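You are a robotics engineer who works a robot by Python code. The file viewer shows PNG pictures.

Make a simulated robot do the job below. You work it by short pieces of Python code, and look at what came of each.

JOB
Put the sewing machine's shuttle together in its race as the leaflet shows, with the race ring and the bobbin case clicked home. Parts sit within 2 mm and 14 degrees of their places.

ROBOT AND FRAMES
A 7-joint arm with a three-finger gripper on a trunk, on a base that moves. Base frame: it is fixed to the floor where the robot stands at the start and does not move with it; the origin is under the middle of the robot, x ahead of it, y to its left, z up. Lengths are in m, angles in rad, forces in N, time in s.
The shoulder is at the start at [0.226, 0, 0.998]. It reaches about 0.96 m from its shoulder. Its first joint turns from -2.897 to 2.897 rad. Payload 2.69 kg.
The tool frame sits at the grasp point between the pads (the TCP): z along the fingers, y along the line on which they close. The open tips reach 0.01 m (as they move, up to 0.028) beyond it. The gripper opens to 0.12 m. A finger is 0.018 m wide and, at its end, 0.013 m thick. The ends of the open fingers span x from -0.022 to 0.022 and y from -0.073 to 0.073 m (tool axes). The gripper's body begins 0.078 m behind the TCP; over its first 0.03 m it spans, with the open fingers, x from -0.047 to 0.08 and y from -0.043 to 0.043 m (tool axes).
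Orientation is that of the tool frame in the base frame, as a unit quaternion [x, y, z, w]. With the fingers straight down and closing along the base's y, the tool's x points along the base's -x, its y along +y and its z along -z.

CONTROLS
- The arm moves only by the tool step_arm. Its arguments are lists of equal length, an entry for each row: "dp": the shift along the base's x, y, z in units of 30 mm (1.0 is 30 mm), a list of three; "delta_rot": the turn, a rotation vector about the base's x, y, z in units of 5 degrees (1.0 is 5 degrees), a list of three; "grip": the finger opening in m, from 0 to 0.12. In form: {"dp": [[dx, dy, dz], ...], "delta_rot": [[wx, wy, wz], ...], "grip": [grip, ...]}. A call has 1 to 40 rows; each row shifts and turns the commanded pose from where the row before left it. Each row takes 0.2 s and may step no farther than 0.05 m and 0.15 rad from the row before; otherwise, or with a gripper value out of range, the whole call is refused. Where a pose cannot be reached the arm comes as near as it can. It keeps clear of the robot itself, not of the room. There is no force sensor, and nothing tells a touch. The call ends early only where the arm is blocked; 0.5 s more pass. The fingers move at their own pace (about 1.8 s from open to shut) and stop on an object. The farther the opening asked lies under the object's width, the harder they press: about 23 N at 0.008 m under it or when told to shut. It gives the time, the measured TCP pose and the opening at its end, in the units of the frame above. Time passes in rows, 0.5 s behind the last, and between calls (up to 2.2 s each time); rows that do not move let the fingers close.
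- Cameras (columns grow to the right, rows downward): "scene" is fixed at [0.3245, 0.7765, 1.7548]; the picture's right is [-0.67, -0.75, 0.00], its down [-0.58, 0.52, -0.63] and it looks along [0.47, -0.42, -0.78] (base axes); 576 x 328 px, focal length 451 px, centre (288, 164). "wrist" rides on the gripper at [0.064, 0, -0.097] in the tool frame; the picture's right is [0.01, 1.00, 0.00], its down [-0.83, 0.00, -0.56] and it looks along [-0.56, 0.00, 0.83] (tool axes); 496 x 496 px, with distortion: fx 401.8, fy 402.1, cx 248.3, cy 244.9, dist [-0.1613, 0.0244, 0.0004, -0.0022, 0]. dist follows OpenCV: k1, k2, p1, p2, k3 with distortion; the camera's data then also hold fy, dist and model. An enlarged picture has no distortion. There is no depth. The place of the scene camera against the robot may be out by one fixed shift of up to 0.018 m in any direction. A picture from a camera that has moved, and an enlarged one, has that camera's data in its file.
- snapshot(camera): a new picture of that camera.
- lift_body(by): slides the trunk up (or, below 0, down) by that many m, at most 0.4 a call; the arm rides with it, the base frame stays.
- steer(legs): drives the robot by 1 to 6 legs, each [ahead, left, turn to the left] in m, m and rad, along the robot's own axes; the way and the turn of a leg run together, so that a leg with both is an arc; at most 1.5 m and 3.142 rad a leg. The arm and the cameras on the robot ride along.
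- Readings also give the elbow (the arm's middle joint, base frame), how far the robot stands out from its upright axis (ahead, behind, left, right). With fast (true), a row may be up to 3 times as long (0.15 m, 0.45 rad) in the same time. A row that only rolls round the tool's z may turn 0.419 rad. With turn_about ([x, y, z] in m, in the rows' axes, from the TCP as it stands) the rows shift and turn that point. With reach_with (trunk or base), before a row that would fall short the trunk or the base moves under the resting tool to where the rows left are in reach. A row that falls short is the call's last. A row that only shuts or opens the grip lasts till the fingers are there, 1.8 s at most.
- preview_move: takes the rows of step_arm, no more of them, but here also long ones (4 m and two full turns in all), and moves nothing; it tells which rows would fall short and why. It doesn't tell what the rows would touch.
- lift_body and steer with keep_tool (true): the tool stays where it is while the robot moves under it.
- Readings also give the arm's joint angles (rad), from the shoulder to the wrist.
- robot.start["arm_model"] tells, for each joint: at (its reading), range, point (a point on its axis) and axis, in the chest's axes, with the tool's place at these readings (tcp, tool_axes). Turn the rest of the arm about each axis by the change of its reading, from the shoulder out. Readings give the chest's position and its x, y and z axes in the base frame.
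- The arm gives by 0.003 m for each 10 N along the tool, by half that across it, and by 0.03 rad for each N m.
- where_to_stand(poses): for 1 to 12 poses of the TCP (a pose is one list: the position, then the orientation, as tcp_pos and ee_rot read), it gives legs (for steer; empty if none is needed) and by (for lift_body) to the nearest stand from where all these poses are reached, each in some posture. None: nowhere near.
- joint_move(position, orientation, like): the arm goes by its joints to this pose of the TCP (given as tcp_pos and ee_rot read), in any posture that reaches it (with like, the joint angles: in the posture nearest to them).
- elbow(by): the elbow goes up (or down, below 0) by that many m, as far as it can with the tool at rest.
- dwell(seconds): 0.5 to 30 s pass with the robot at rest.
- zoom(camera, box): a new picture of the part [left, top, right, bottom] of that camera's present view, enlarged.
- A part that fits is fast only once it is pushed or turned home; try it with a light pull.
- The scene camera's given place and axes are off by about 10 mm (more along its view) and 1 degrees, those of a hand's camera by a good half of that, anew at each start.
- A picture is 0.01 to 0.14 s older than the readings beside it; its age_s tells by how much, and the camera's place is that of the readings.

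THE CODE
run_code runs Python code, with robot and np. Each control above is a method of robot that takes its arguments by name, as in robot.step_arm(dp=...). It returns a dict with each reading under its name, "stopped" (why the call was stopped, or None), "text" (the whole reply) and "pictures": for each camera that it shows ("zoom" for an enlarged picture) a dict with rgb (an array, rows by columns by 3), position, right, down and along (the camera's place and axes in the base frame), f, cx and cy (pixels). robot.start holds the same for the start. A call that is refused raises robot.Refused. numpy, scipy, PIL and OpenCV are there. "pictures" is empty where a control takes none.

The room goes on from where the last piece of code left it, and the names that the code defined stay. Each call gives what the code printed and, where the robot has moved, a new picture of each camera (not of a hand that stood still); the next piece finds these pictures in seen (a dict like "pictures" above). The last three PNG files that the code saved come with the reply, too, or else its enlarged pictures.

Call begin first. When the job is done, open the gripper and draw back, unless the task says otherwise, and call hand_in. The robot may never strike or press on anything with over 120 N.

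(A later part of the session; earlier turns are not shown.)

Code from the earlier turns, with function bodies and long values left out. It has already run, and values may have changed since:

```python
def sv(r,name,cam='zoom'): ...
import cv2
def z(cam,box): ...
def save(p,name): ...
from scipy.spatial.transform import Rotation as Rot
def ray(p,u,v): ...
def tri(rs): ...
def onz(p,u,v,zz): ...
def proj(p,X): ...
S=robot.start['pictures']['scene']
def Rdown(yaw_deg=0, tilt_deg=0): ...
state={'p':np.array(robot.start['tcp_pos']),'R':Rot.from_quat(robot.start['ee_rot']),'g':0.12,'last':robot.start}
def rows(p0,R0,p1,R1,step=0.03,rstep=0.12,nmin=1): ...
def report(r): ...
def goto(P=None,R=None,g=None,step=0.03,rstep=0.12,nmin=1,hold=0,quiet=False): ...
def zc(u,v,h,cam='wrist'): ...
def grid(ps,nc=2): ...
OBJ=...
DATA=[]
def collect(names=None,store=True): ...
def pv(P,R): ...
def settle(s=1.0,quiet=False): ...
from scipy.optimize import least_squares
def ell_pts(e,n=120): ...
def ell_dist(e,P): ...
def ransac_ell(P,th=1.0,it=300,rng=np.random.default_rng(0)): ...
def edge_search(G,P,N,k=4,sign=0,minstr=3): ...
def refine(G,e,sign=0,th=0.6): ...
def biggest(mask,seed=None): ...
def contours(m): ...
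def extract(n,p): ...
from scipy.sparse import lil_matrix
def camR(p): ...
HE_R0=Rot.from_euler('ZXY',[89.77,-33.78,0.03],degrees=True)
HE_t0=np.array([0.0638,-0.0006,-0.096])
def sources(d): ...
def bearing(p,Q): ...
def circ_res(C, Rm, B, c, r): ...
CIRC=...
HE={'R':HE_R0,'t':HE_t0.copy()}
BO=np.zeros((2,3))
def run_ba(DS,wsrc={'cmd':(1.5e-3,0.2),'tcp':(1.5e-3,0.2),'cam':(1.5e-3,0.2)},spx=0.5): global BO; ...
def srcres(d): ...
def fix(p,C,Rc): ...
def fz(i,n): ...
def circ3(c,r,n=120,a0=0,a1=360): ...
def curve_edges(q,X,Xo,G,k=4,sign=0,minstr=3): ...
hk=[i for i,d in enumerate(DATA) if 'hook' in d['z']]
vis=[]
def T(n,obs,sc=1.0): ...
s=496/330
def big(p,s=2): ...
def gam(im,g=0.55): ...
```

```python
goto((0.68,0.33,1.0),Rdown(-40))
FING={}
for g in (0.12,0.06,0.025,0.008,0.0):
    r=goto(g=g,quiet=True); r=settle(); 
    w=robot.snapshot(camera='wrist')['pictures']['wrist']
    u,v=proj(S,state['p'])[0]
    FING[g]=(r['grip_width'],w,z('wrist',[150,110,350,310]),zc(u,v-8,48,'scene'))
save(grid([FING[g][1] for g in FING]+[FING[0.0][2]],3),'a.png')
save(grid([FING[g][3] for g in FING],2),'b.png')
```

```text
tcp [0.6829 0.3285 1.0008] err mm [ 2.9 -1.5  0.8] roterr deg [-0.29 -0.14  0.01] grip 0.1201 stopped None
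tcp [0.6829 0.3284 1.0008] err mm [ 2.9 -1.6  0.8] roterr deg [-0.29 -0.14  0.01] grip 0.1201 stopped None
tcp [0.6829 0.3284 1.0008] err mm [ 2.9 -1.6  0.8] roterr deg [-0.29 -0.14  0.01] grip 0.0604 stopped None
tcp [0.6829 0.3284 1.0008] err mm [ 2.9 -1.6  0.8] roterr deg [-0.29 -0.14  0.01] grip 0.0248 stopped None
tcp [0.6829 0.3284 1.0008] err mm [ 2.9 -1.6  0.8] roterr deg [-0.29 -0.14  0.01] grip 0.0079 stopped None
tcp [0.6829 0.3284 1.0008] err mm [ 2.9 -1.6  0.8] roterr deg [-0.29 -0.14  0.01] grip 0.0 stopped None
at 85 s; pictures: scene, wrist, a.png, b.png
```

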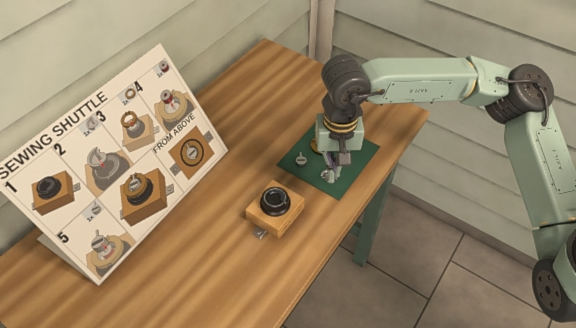

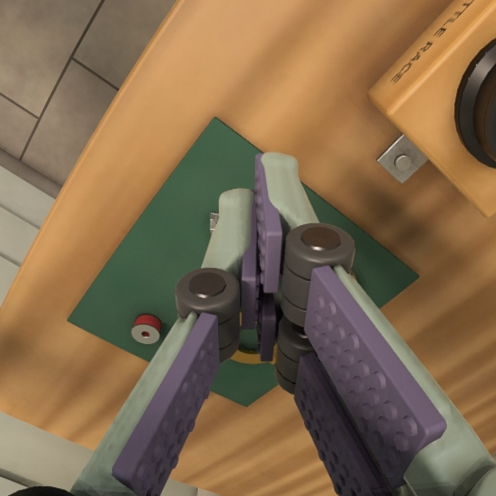

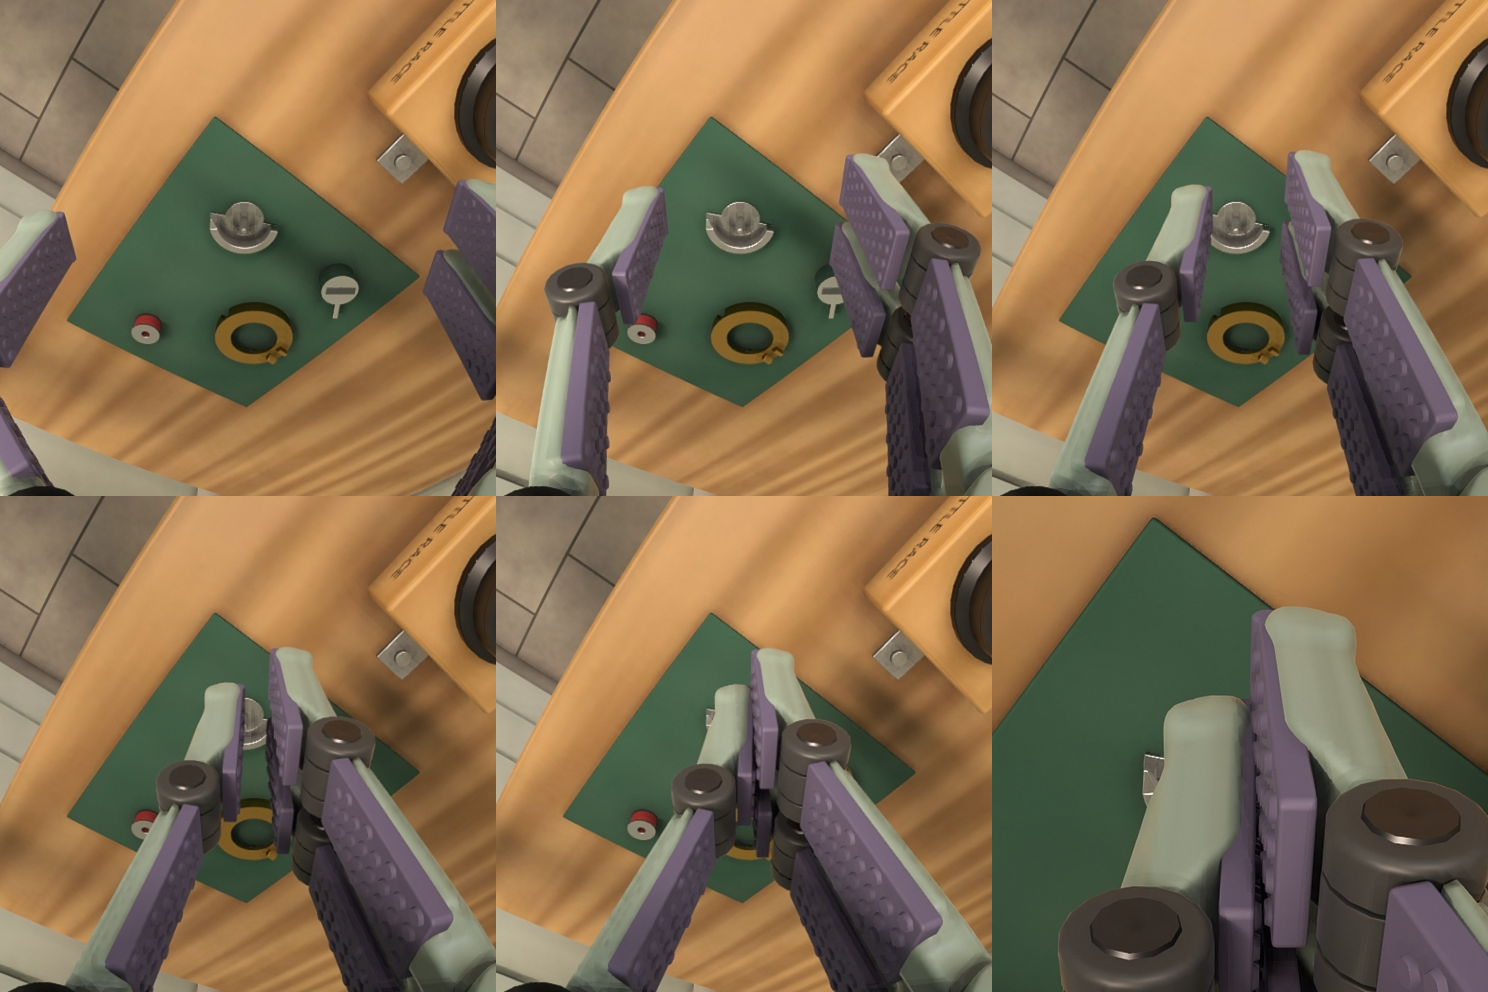

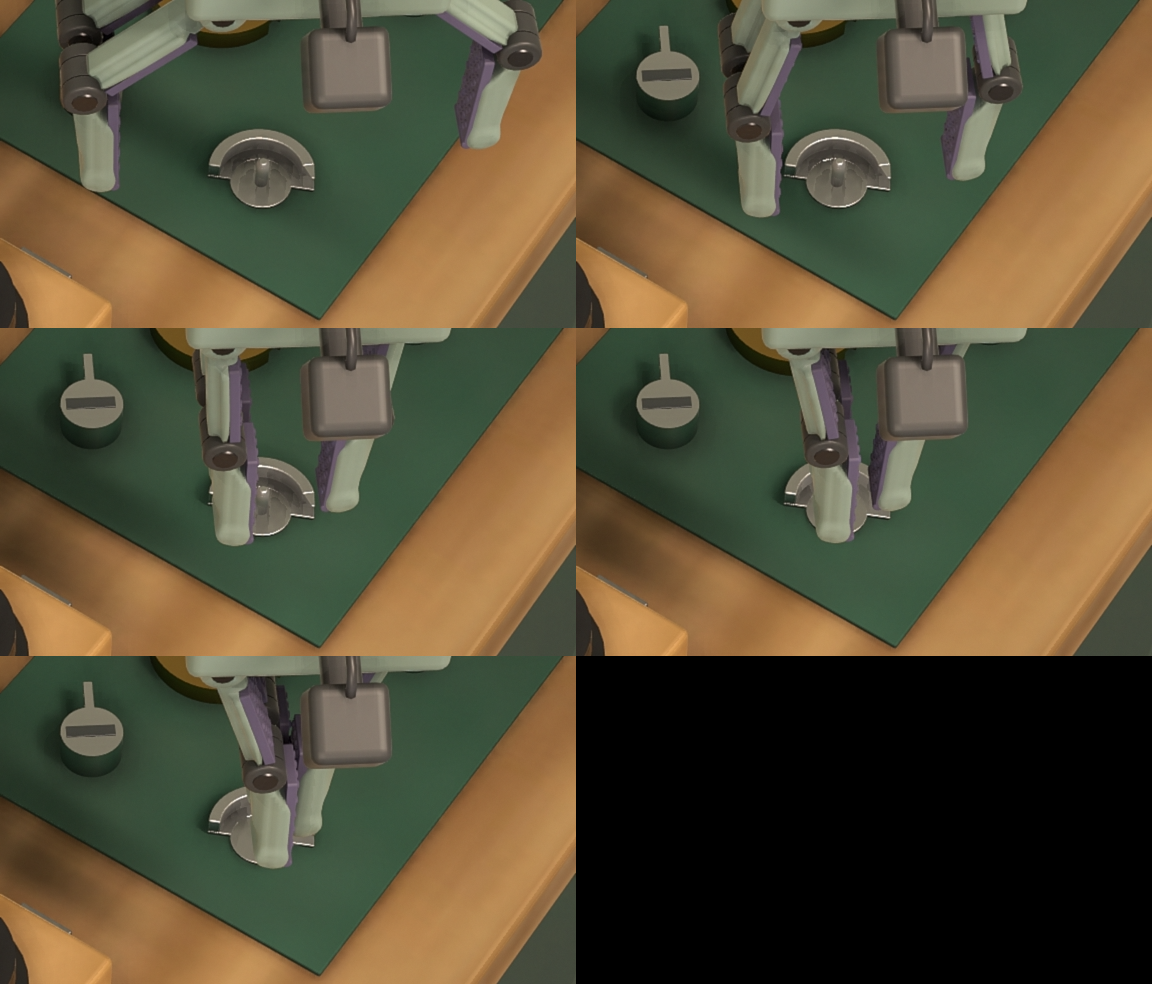

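```python
def toolcam(p): return fix(p,HE['t'],HE['R'])
def ony(p,u,v,y):
    o,d=ray(toolcam(p),u,v); return (o+d*(y-o[1])/d[1])*1000
PADS={}
for g,bl,br in ((0.06,[100,175,220,295],[300,145,420,265]),(0.12,[0,185,120,305],[376,175,496,295])):
    r=goto(g=g,quiet=True); r=settle()
    PADS[g]=(r['grip_width'],z('wrist',bl),z('wrist',br))
save(grid([big(PADS[g][k],1.5) for g in PADS for k in (1,2)]),'a.png')
```

```text
tcp [0.6829 0.3284 1.0008] err mm [ 2.9 -1.6  0.8] roterr deg [-0.29 -0.14  0.01] grip 0.0593 stopped None
tcp [0.6829 0.3284 1.0008] err mm [ 2.9 -1.6  0.8] roterr deg [-0.29 -0.14  0.01] grip 0.1197 stopped None
at 89 s; pictures: scene, wrist, a.png
```

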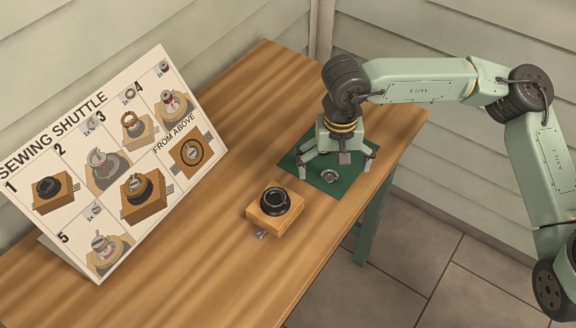

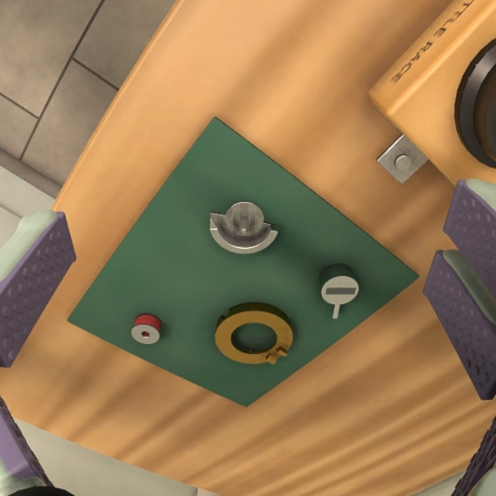

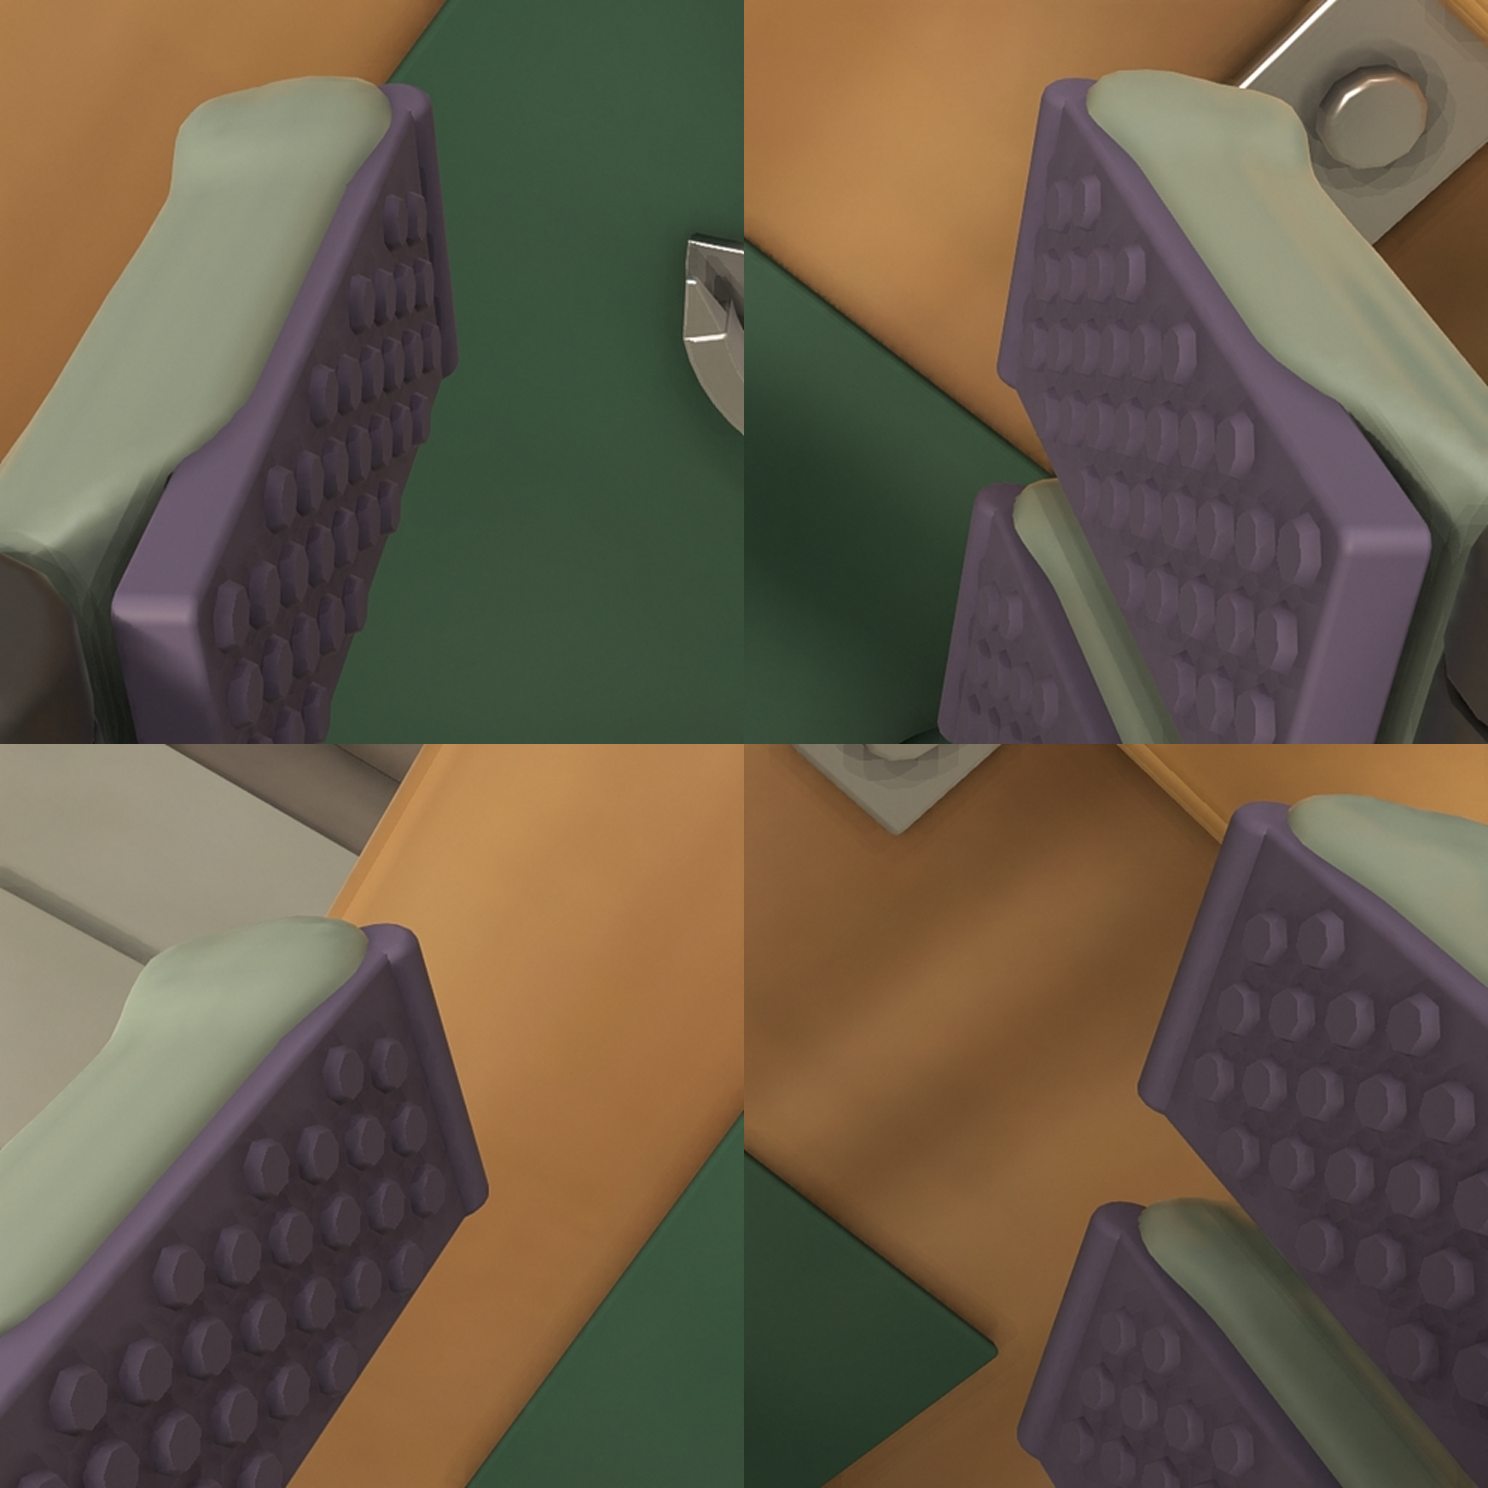

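```python
def f_(g,k,u,v):
    p=PADS[g][k]; y=PADS[g][0]/2*(-1 if k==1 else 1); u%=744; v%=744
    return ony(p,u/1.5,v/1.5,y).round(1)
print('0.06 thumb',f_(0.06,1,430,95),f_(0.06,1,458,366))
print('0.06 fingers',f_(0.06,2,1044,90),f_(0.06,2,998,374),f_(0.06,2,977,493),f_(0.06,2,938,730))
print('0.12 thumb',f_(0.12,1,416,935),f_(0.12,1,489,1195))
print('0.12 fingers',f_(0.12,2,1234,812),f_(0.12,2,1138,1092),f_(0.12,2,1093,1212),f_(0.12,2,1018,1440))
print('nubs thumb 0.12',[f_(0.12,1,*a) for a in ((347,1074),(392,1065),(272,1167),(322,1152),(369,1139),(412,1127),(431,1190),(409,1268))])
print('nubs finger 0.12',[f_(0.12,2,*a) for a in ((1316,939),(1261,938),(1409,1024),(1345,1018),(1287,1013),(1235,1008),(1210,1076),(1234,1153),(1157,1349),(1112,1332))])
```

```text
0.06 thumb [  9.4 -29.6  23.6] [ -8.2 -29.6  23.3]
0.06 fingers [22.  29.6 23.8] [ 4.7 29.6 23.6] [-3.6 29.6 23.8] [-21.4  29.6  23.7]
0.12 thumb [  8.9 -59.8   7.9] [ -8.5 -59.8   7.8]
0.12 fingers [21.7 59.8  8. ] [ 4.4 59.8  7.8] [-4.1 59.8  8.1] [-21.6  59.8   7.5]
nubs thumb 0.12 [array([  6.7, -59.8,  -2.5]), array([  4.4, -59.8,   1.8]), array([  6.9, -59.8, -11.1]), array([  4.8, -59.8,  -6.8]), array([  2.6, -59.8,  -2.4]), array([  0.3, -59.8,   1.9]), array([ -3.9, -59.8,   1.9]), array([ -5.9, -59.9,  -2.6])]
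nubs finger 0.12 [array([19.7, 59.8, -2.4]), array([17.5, 59.8,  1.9]), array([ 19.9,  59.8, -11. ]), array([17.7, 59.8, -6.7]), array([15.5, 59.8, -2.3]), array([13.3, 59.8,  1.9]), array([ 9.1, 59.8,  1.9]), array([ 7. , 59.8, -2.4]), array([-6.2, 59.8, -2.4]), array([-8.6, 59.8,  2.1])]
at 89 s; pictures: none, as the robot has not moved
```

```python
HE['t']=HE['t']-np.array([0.00015,0,0])
def campose(r=None,w=None):
    # best guess of true camera pose from the readings
    Rc=camR(w); Rt=Rc*HE_R0.inv(); Tc=w['position']-Rt.apply(HE_t0)
    Tt=np.array(state['last']['tcp_pos']); Rq=Rot.from_quat(state['last']['ee_rot'])
    Tm=0.6*Tc+0.4*Tt; Rm=Rot.concatenate([Rt,Rq]).mean([0.65,0.35])
    return Tm+Rm.apply(HE['t']),Rm*HE['R']
def look(X,rad,w=None,hmin=42):
    w=w or robot.snapshot(camera='wrist')['pictures']['wrist']
    C,Rc=campose(w=w); q=fix(w,C,Rc); u,v=proj(q,X)[0]; dep=(np.array(X)-C)@q['along']
    return fix(zc(u,v,min(248,max(hmin,rad*402/dep))),C,Rc)
RC=np.array([0.738,0.4445,0.9447])
goto((0.72,0.40,1.0),Rdown(12),quiet=True)
goto((0.738,0.4445,0.985),Rdown(12)); settle()
OBJ['race']=((0.738,0.4445,0.938),0.040)
d=collect(); d['batch']=1
ps=[look(RC+[0.015*np.cos(a),0.015*np.sin(a),0],0.02) for a in np.radians([237,147,327,57])]
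save(grid([gam(big(p,1.5),0.6) for p in ps]),'a.png'); d['q']=ps
save(gam(big(d['z']['race'],2)),'b.png')
```

```text
tcp [0.7408 0.4458 0.9865] err mm [2.8 1.3 1.5] roterr deg [-0.08 -0.35 -0.18] grip 0.1197 stopped None
tcp [0.7409 0.446  0.9864] err mm [2.9 1.5 1.4] roterr deg [-0.08 -0.35 -0.18] grip 0.1197 stopped None
at 93 s; pictures: scene, wrist, a.png, b.png
```

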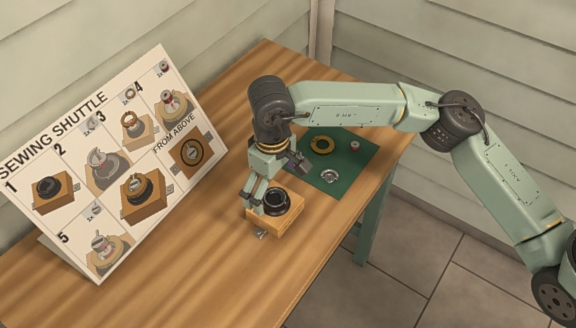

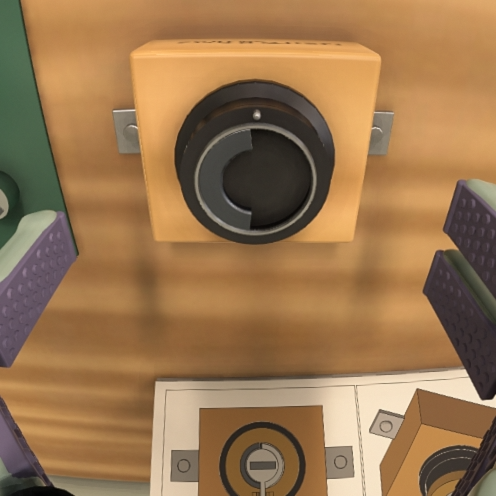

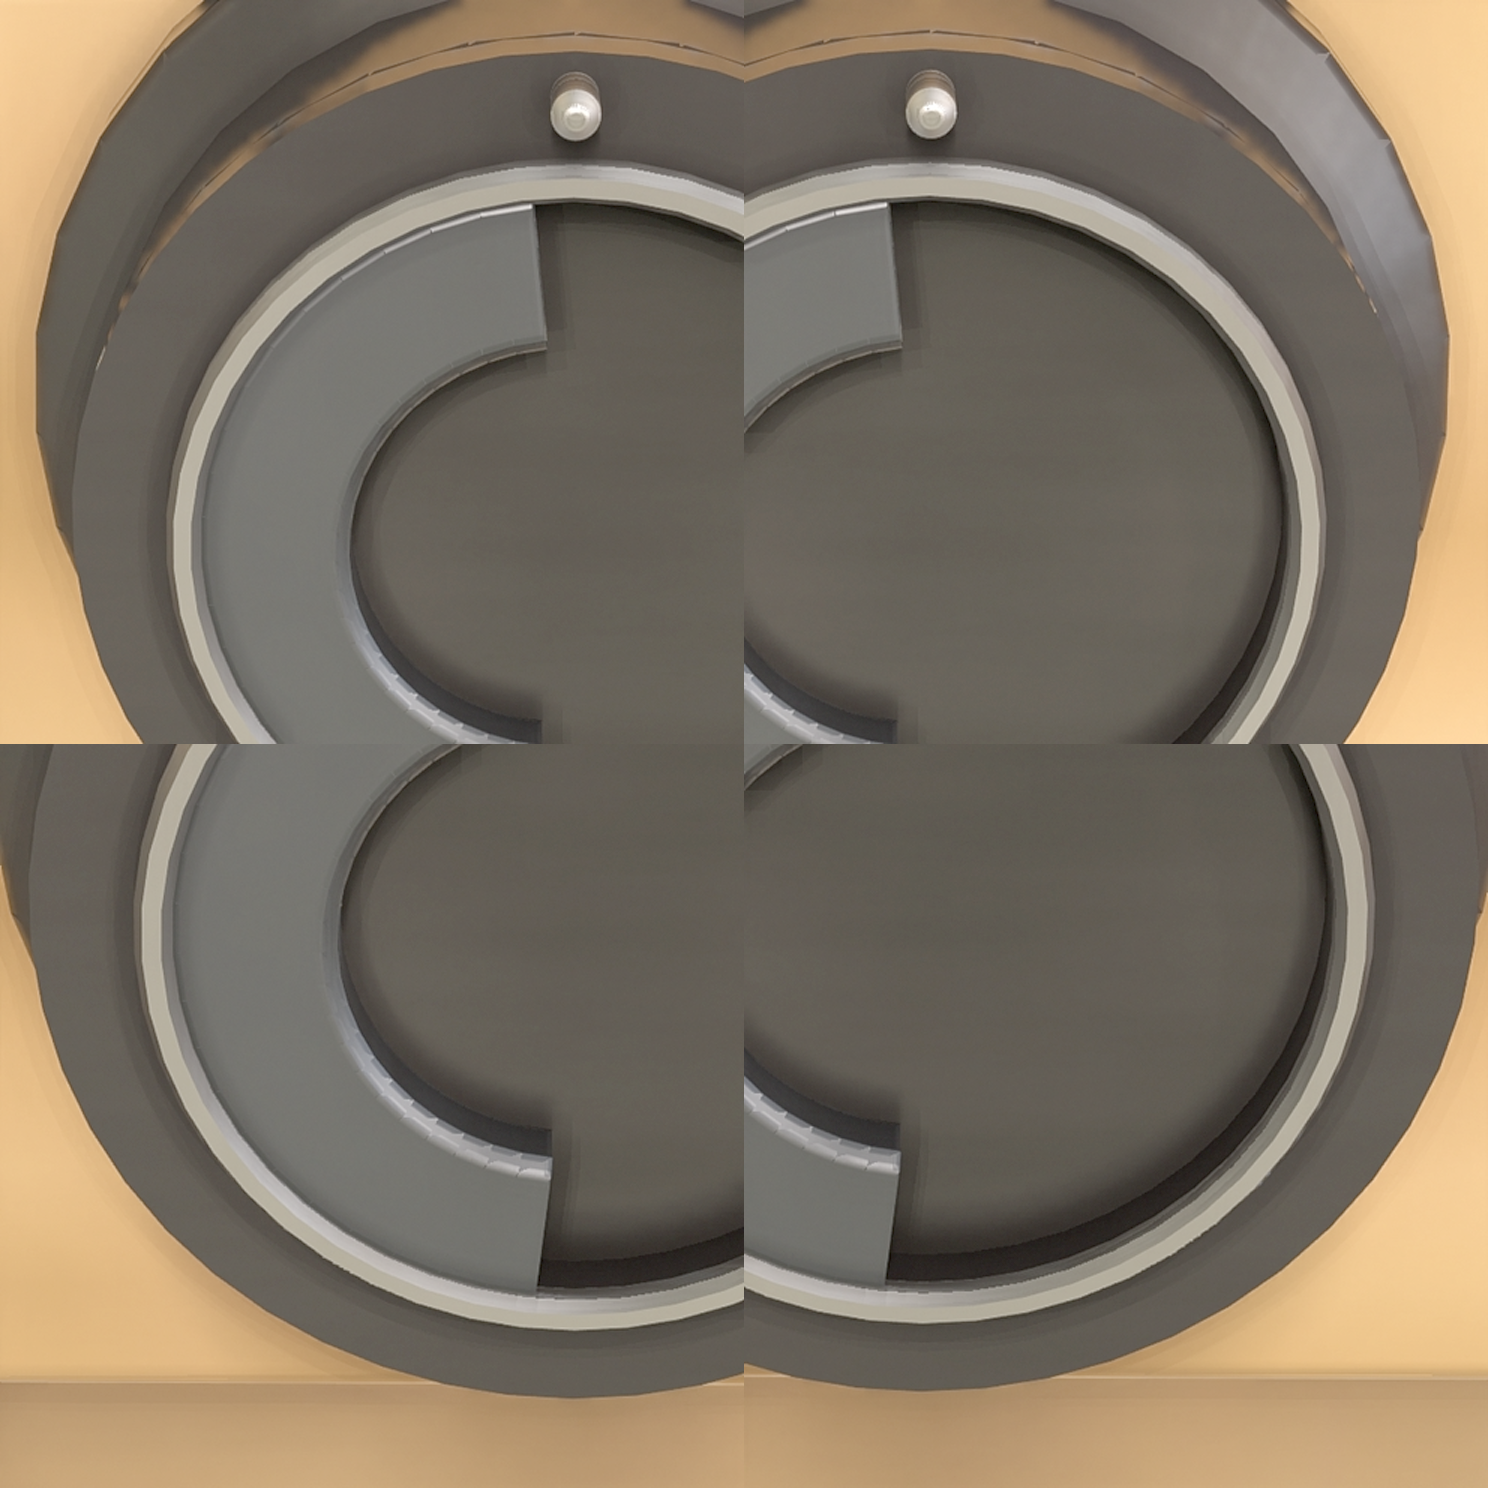

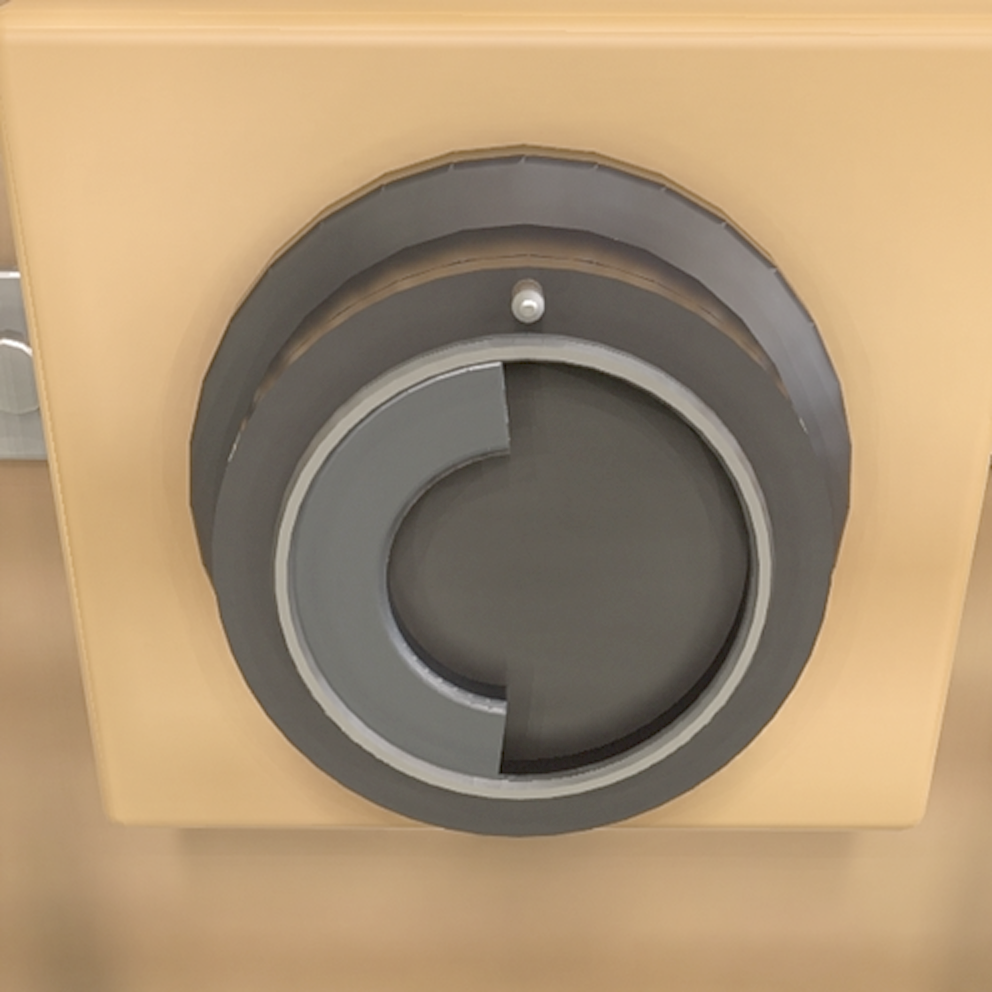

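```python
d=DATA[-1]; d['e']={}; d['C'],d['Rc']=campose(w=d['raw'])
rv=[i for i,d in enumerate(DATA) if 'race' in d['z'] and i not in (0,7)]
# first guess of the shoulder circle from the far silhouette
CIRC['sh']=np.array([0.738,0.4445,0.9415,0.029])
def race_edges(i,k):
    d=DATA[i]; q=fz(i,'race'); c=CIRC['sh']; G=gam(q['rgb']).astype(float)
    X=circ3(c,c[3],180); Q,ok=curve_edges(q,X,circ3(c,c[3]+0.001,180),G[...,0],k,1,2.0)
    e,m=ransac_ell(Q[ok],0.6,400); return Q[ok][m]
vis=[]
for i in rv:
    Q=race_edges(i,9); DATA[i]['e']['sh']=(DATA[i]['z']['race'],Q); DATA[i]['e'].pop('race',None)
    im=gam(DATA[i]['z']['race']['rgb']).copy()
    for q_ in Q: cv2.circle(im,tuple(int(round(v)) for v in q_),1,(0,255,255),-1)
    vis.append(im[50:430,60:440])
save(grid(vis,4),'a.png'); print(rv)
```

```text
[9, 10, 11, 12, 13, 14, 15, 16, 17, 18, 19, 24]
at 93 s; pictures: a.png
```

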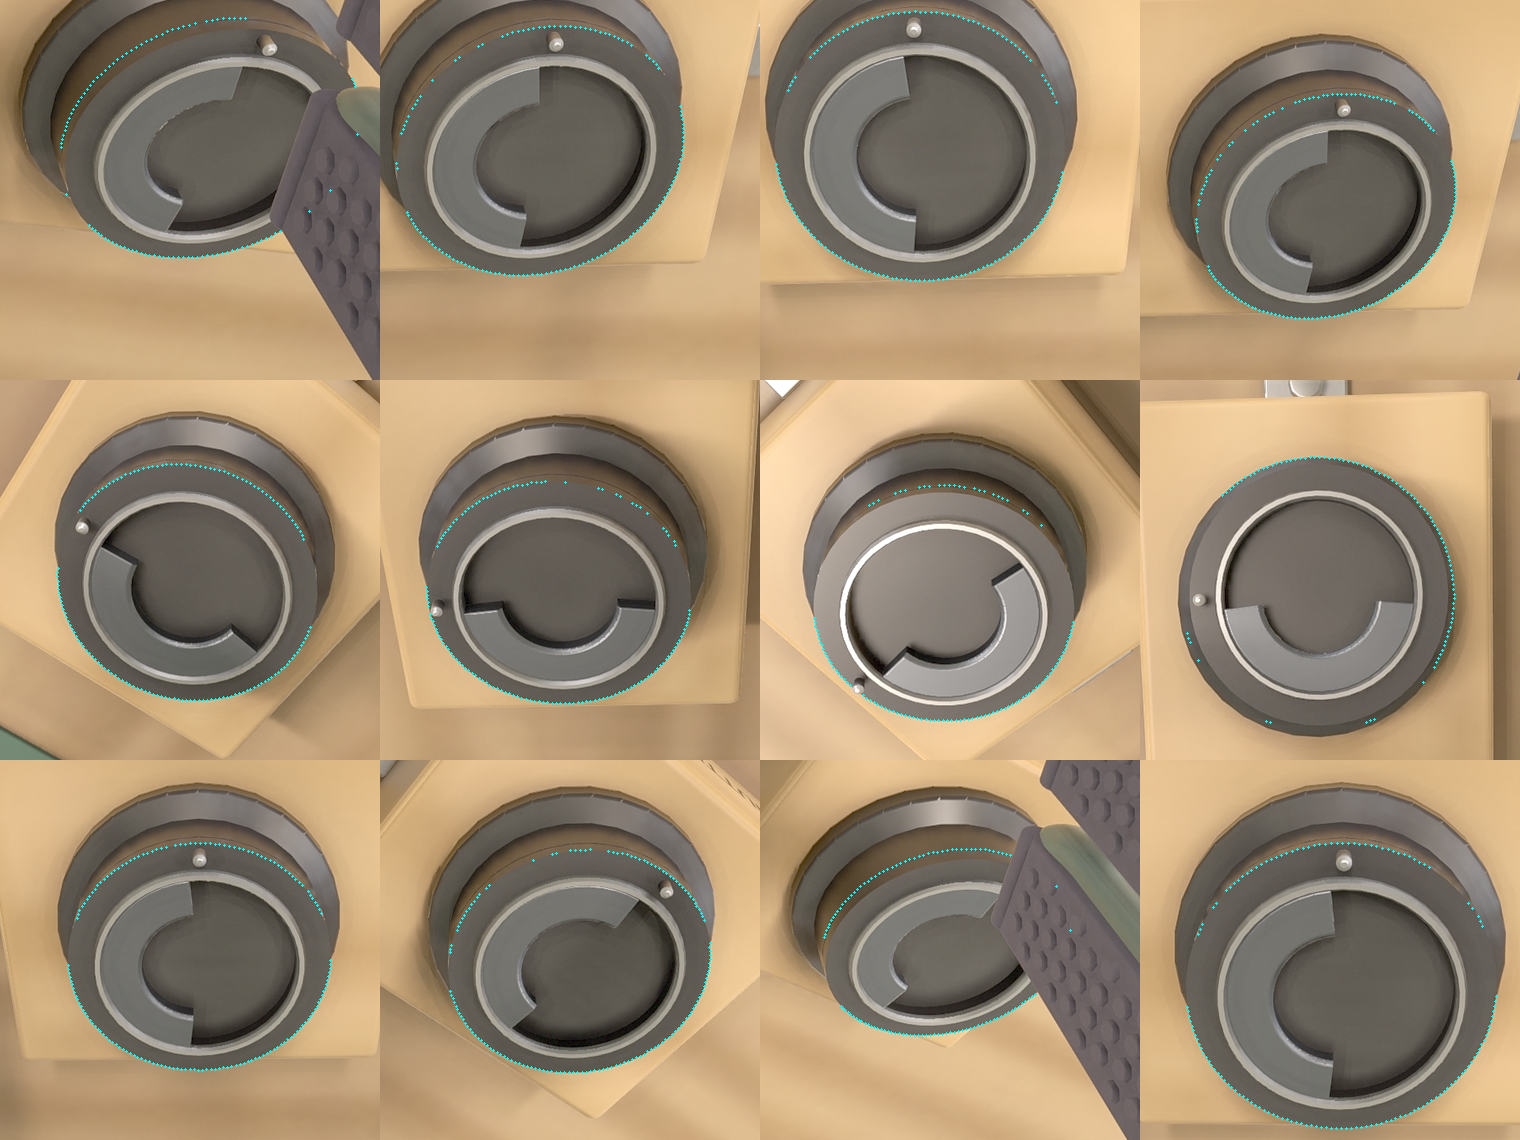

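```python
CIRC.pop('race',None)
for d in DATA: d['e'].pop('race',None)
def race_edges(i,k):
    d=DATA[i]; q=fz(i,'race'); c=CIRC['sh']; I=q['rgb'].astype(float); G=(I[...,0]-I[...,2])/(I[...,0]+I[...,2]+10)*200
    X=circ3(c,c[3],180); Xo=circ3(c,c[3]+0.001,180); Q,ok=curve_edges(q,X,Xo,G,k,1,2.5)
    e,m=ransac_ell(Q[ok],0.7,400); 
    # refine on luminance
    P,N=ell_pts(e,180); Q2,ok2=edge_search(I[...,0],P,N,2,1,1.5); 
    keep=ok2&(np.min(np.linalg.norm(P[:,None]-Q[ok][m][None],axis=2),axis=1)<4)
    e,m=ransac_ell(Q2[keep],0.6,100); return Q2[keep][m]
for it in range(2):
    for i in rv:
        if i==16: DATA[i]['e'].pop('sh',None); continue
        DATA[i]['e']['sh']=(DATA[i]['z']['race'],race_edges(i,10 if it==0 else 4))
    o=run_ba(DATA)
print([len(DATA[i]['e']['sh'][1]) for i in rv if i!=16])
print('pin',*T('race',{12:(264,160),13:(638-496,198),14:(1108-992,282),15:(158,854-496),17:(1251-992,646-496),18:(346,1174-992),24:(264,153)}))
```

```text
HE [ 69.1654  -3.9455 -97.0199] [ 89.1297 -34.1721   0.0413] sd [0.0282 0.0643 0.0923] [0.2909 0.2811 1.1676] 
BO [[-0.0397  0.1519  0.1107]
 [ 0.9152  0.5345  1.4425]]
{'ring': array([0.8047, 0.2305, 0.8926, 0.029 , 0.0174]), 'bobbin': array([0.7493, 0.1719, 0.8946, 0.0105]), 'case': array([0.8007, 0.307 , 0.8971, 0.0125]), 'sh': array([0.7381, 0.4445, 0.9429, 0.0289])} 
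sd [0.4281 0.4363 1.2034 0.0612 0.037  0.4834 0.5126 1.2031 0.0225 0.3611
 0.3561 1.2012 0.0263 0.3588 0.3678 1.1866 0.0627]
px rms [0.09 0.1  0.1  0.1  0.11 0.14 0.13 0.13 0.11 0.15 0.12 0.09 0.13 0.12
 0.12 0.1  0.09 0.1  0.12 0.1  0.1  0.1  0.12 0.11 0.08]
HE [ 69.1699  -3.9436 -96.9939] [ 89.1289 -34.1776   0.0411] sd [0.0282 0.0643 0.0923] [0.2908 0.2811 1.1677] 
BO [[-0.0303  0.1582  0.1196]
 [ 0.9153  0.5355  1.4427]]
{'ring': array([0.8047, 0.2305, 0.8926, 0.029 , 0.0174]), 'bobbin': array([0.7493, 0.172 , 0.8946, 0.0105]), 'case': array([0.8007, 0.3071, 0.8971, 0.0125]), 'sh': array([0.7381, 0.4445, 0.9429, 0.0289])} 
sd [0.4281 0.4363 1.2033 0.0612 0.037  0.4833 0.5126 1.2031 0.0225 0.3611
 0.3561 1.2012 0.0263 0.3588 0.3678 1.1866 0.0627]
px rms [0.09 0.1  0.1  0.1  0.11 0.14 0.13 0.13 0.11 0.14 0.12 0.09 0.12 0.12
 0.11 0.11 0.09 0.1  0.12 0.1  0.1  0.1  0.12 0.11 0.1 ]
[92, 150, 139, 155, 138, 145, 80, 159, 156, 81, 138]
pin [712.1481 438.7708 946.1362] [0.12 0.05 0.2  0.17 0.05 0.02 0.1 ]
at 93 s; pictures: none, as the robot has not moved
```

```python
RC=CIRC['sh'][:3].copy(); d=DATA[24]
qs=[fix(p,d['C'],d['Rc']) for p in d['q']]
def rz(q,u,v,zz):
    X=onz(q,u,v,zz); return round(np.linalg.norm(X[:2]-RC[:2])*1000,2), round(np.degrees(np.arctan2(X[1]-RC[1],X[0]-RC[0])),1)
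def pk(k,u,v): return qs[k],((u%744)+.5)/1.5-.5,((v%744)+.5)/1.5-.5
for nm,a in [('rim top outer near',(0,575,179)),('rim top inner near',(0,575,198)),('rim outer chamfer near',(0,575,162)),('rim top outer far',(2,575,1330)),('rim top inner far',(2,575,1310)),('chamfer low far',(2,575,1297)),('floor far',(2,575,1259)),('rim top outer right',(3,1367,940)),('rim top inner right',(3,1347,940)),('ch right',(3,1336,940)),('floor right',(3,1325,940)),('rim outer left',(2,142,940)),('rim inner left',(2,161,940)),('drv corner far',(2,551,1180)),('drv corner far floor',(2,551,1129)),('drv outer far',(2,538,1290)),('drv near in',(0,546,347)),('drv near out',(0,533,206))]:
    print(nm,[rz(*pk(*a),zz) for zz in (0.945,0.9435,0.940,0.937,0.935)])
# hook circles
def fit_circle_views(n,views,c0,a0,a1,sign,k=5,chan=0):
    c=np.array(c0,float)
    for it in range(3):
        obs=[]
        for i in views:
            q=fz(i,n); Q,ok=curve_edges(q,circ3(c,c[3],40,a0,a1),circ3(c,c[3]+.001,40,a0,a1),q['rgb'][...,chan].astype(float),k if it==0 else 3,sign)
            obs.append((q['position'],camR(q).as_matrix(),bearing(q,Q[ok]),q['f']))
        r=least_squares(lambda x:np.concatenate([circ_res(C,R,B,x[:3],x[3])*f for C,R,B,f in obs]),c,loss='cauchy',f_scale=0.7,x_scale=1e-4); c=r.x
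    return c*1000,np.median(abs(r.fun))
hv=[0,1,2,3,5,6,7,8,9,10,12,14,15,16,19,20,21]
print('wall top outer',fit_circle_views('hook',hv,[0.7234,0.288,0.8924,0.0205],245,390,-1))
print('disc',fit_circle_views('hook',hv,[0.7234,0.288,0.8856,0.0115],50,205,-1,8))
print('post',*T('hook',{0:(181,171),1:(210,172),2:(144,154),3:(106,204),4:(124,253),5:(114,149),7:(242,199),8:(211,146),14:(111,214),20:(199,160),21:(122,175)},496/330))
save(grid([big(DATA[i]['z'][n],1.5) for i,n in ((8,'ring'),(22,'ring'),(8,'case'),(22,'case'))]),'a.png')
```

```text
rim top outer near [(np.float64(22.81), np.float64(-167.8)), (np.float64(22.34), np.float64(-167.9)), (np.float64(21.23), np.float64(-168.2)), (np.float64(20.28), np.float64(-168.4)), (np.float64(19.64), np.float64(-168.5))]
rim top inner near [(np.float64(21.79), np.float64(-167.9)), (np.float64(21.3), np.float64(-168.0)), (np.float64(20.17), np.float64(-168.2)), (np.float64(19.2), np.float64(-168.5)), (np.float64(18.55), np.float64(-168.7))]
rim outer chamfer near [(np.float64(23.72), np.float64(-167.8)), (np.float64(23.25), np.float64(-167.9)), (np.float64(22.16), np.float64(-168.1)), (np.float64(21.23), np.float64(-168.3)), (np.float64(20.61), np.float64(-168.4))]
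rim top outer far [(np.float64(22.96), np.float64(12.8)), (np.float64(23.93), np.float64(12.9)), (np.float64(26.2), np.float64(13.0)), (np.float64(28.15), np.float64(13.1)), (np.float64(29.45), np.float64(13.2))]
rim top inner far [(np.float64(21.61), np.float64(12.8)), (np.float64(22.57), np.float64(12.9)), (np.float64(24.81), np.float64(13.0)), (np.float64(26.73), np.float64(13.1)), (np.float64(28.01), np.float64(13.2))]
chamfer low far [(np.float64(20.74), np.float64(12.8)), (np.float64(21.69), np.float64(12.9)), (np.float64(23.91), np.float64(13.0)), (np.float64(25.81), np.float64(13.1)), (np.float64(27.08), np.float64(13.2))]
floor far [(np.float64(18.23), np.float64(12.7)), (np.float64(19.16), np.float64(12.8)), (np.float64(21.31), np.float64(13.0)), (np.float64(23.16), np.float64(13.1)), (np.float64(24.39), np.float64(13.2))]
rim top outer right [(np.float64(22.99), np.float64(105.1)), (np.float64(23.25), np.float64(103.3)), (np.float64(23.95), np.float64(99.3)), (np.float64(24.63), np.float64(96.0)), (np.float64(25.13), np.float64(94.0))]
rim top inner right [(np.float64(21.95), np.float64(105.2)), (np.float64(22.2), np.float64(103.3)), (np.float64(22.87), np.float64(99.1)), (np.float64(23.53), np.float64(95.7)), (np.float64(24.02), np.float64(93.6))]
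ch right [(np.float64(21.37), np.float64(105.2)), (np.float64(21.61), np.float64(103.3)), (np.float64(22.27), np.float64(99.0)), (np.float64(22.93), np.float64(95.5)), (np.float64(23.41), np.float64(93.3))]
floor right [(np.float64(20.8), np.float64(105.3)), (np.float64(21.03), np.float64(103.3)), (np.float64(21.68), np.float64(98.9)), (np.float64(22.33), np.float64(95.3)), (np.float64(22.81), np.float64(93.1))]
rim outer left [(np.float64(22.76), np.float64(-80.3)), (np.float64(22.95), np.float64(-78.5)), (np.float64(23.48), np.float64(-74.4)), (np.float64(24.03), np.float64(-71.0)), (np.float64(24.44), np.float64(-68.9))]
rim inner left [(np.float64(21.77), np.float64(-80.4)), (np.float64(21.95), np.float64(-78.5)), (np.float64(22.46), np.float64(-74.3)), (np.float64(22.99), np.float64(-70.8)), (np.float64(23.39), np.float64(-68.5))]
drv corner far [(np.float64(13.23), np.float64(6.8)), (np.float64(14.09), np.float64(7.2)), (np.float64(16.11), np.float64(8.0)), (np.float64(17.83), np.float64(8.6)), (np.float64(18.98), np.float64(8.9))]
drv corner far floor [(np.float64(10.07), np.float64(4.8)), (np.float64(10.9), np.float64(5.5)), (np.float64(12.82), np.float64(6.7)), (np.float64(14.48), np.float64(7.5)), (np.float64(15.58), np.float64(8.0))]
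drv outer far [(np.float64(20.38), np.float64(6.9)), (np.float64(21.32), np.float64(7.2)), (np.float64(23.52), np.float64(7.8)), (np.float64(25.4), np.float64(8.2)), (np.float64(26.66), np.float64(8.4))]
drv near in [(np.float64(13.55), np.float64(-161.9)), (np.float64(12.97), np.float64(-161.8)), (np.float64(11.62), np.float64(-161.3)), (np.float64(10.47), np.float64(-160.8)), (np.float64(9.71), np.float64(-160.5))]
drv near out [(np.float64(21.45), np.float64(-161.9)), (np.float64(20.96), np.float64(-161.8)), (np.float64(19.82), np.float64(-161.5)), (np.float64(18.84), np.float64(-161.3)), (np.float64(18.18), np.float64(-161.1))]
wall top outer (array([723.613 , 287.8251, 892.1093,  20.9534]), np.float64(0.1933100437094276))
disc (array([723.5639, 287.8606, 885.0201,  11.9298]), np.float64(0.2769668610961403))
post [723.4521 287.973  898.5151] [0.11 0.01 0.05 0.16 0.19 0.15 0.19 0.11 0.09 0.28 0.17]
at 93 s; pictures: a.png
```

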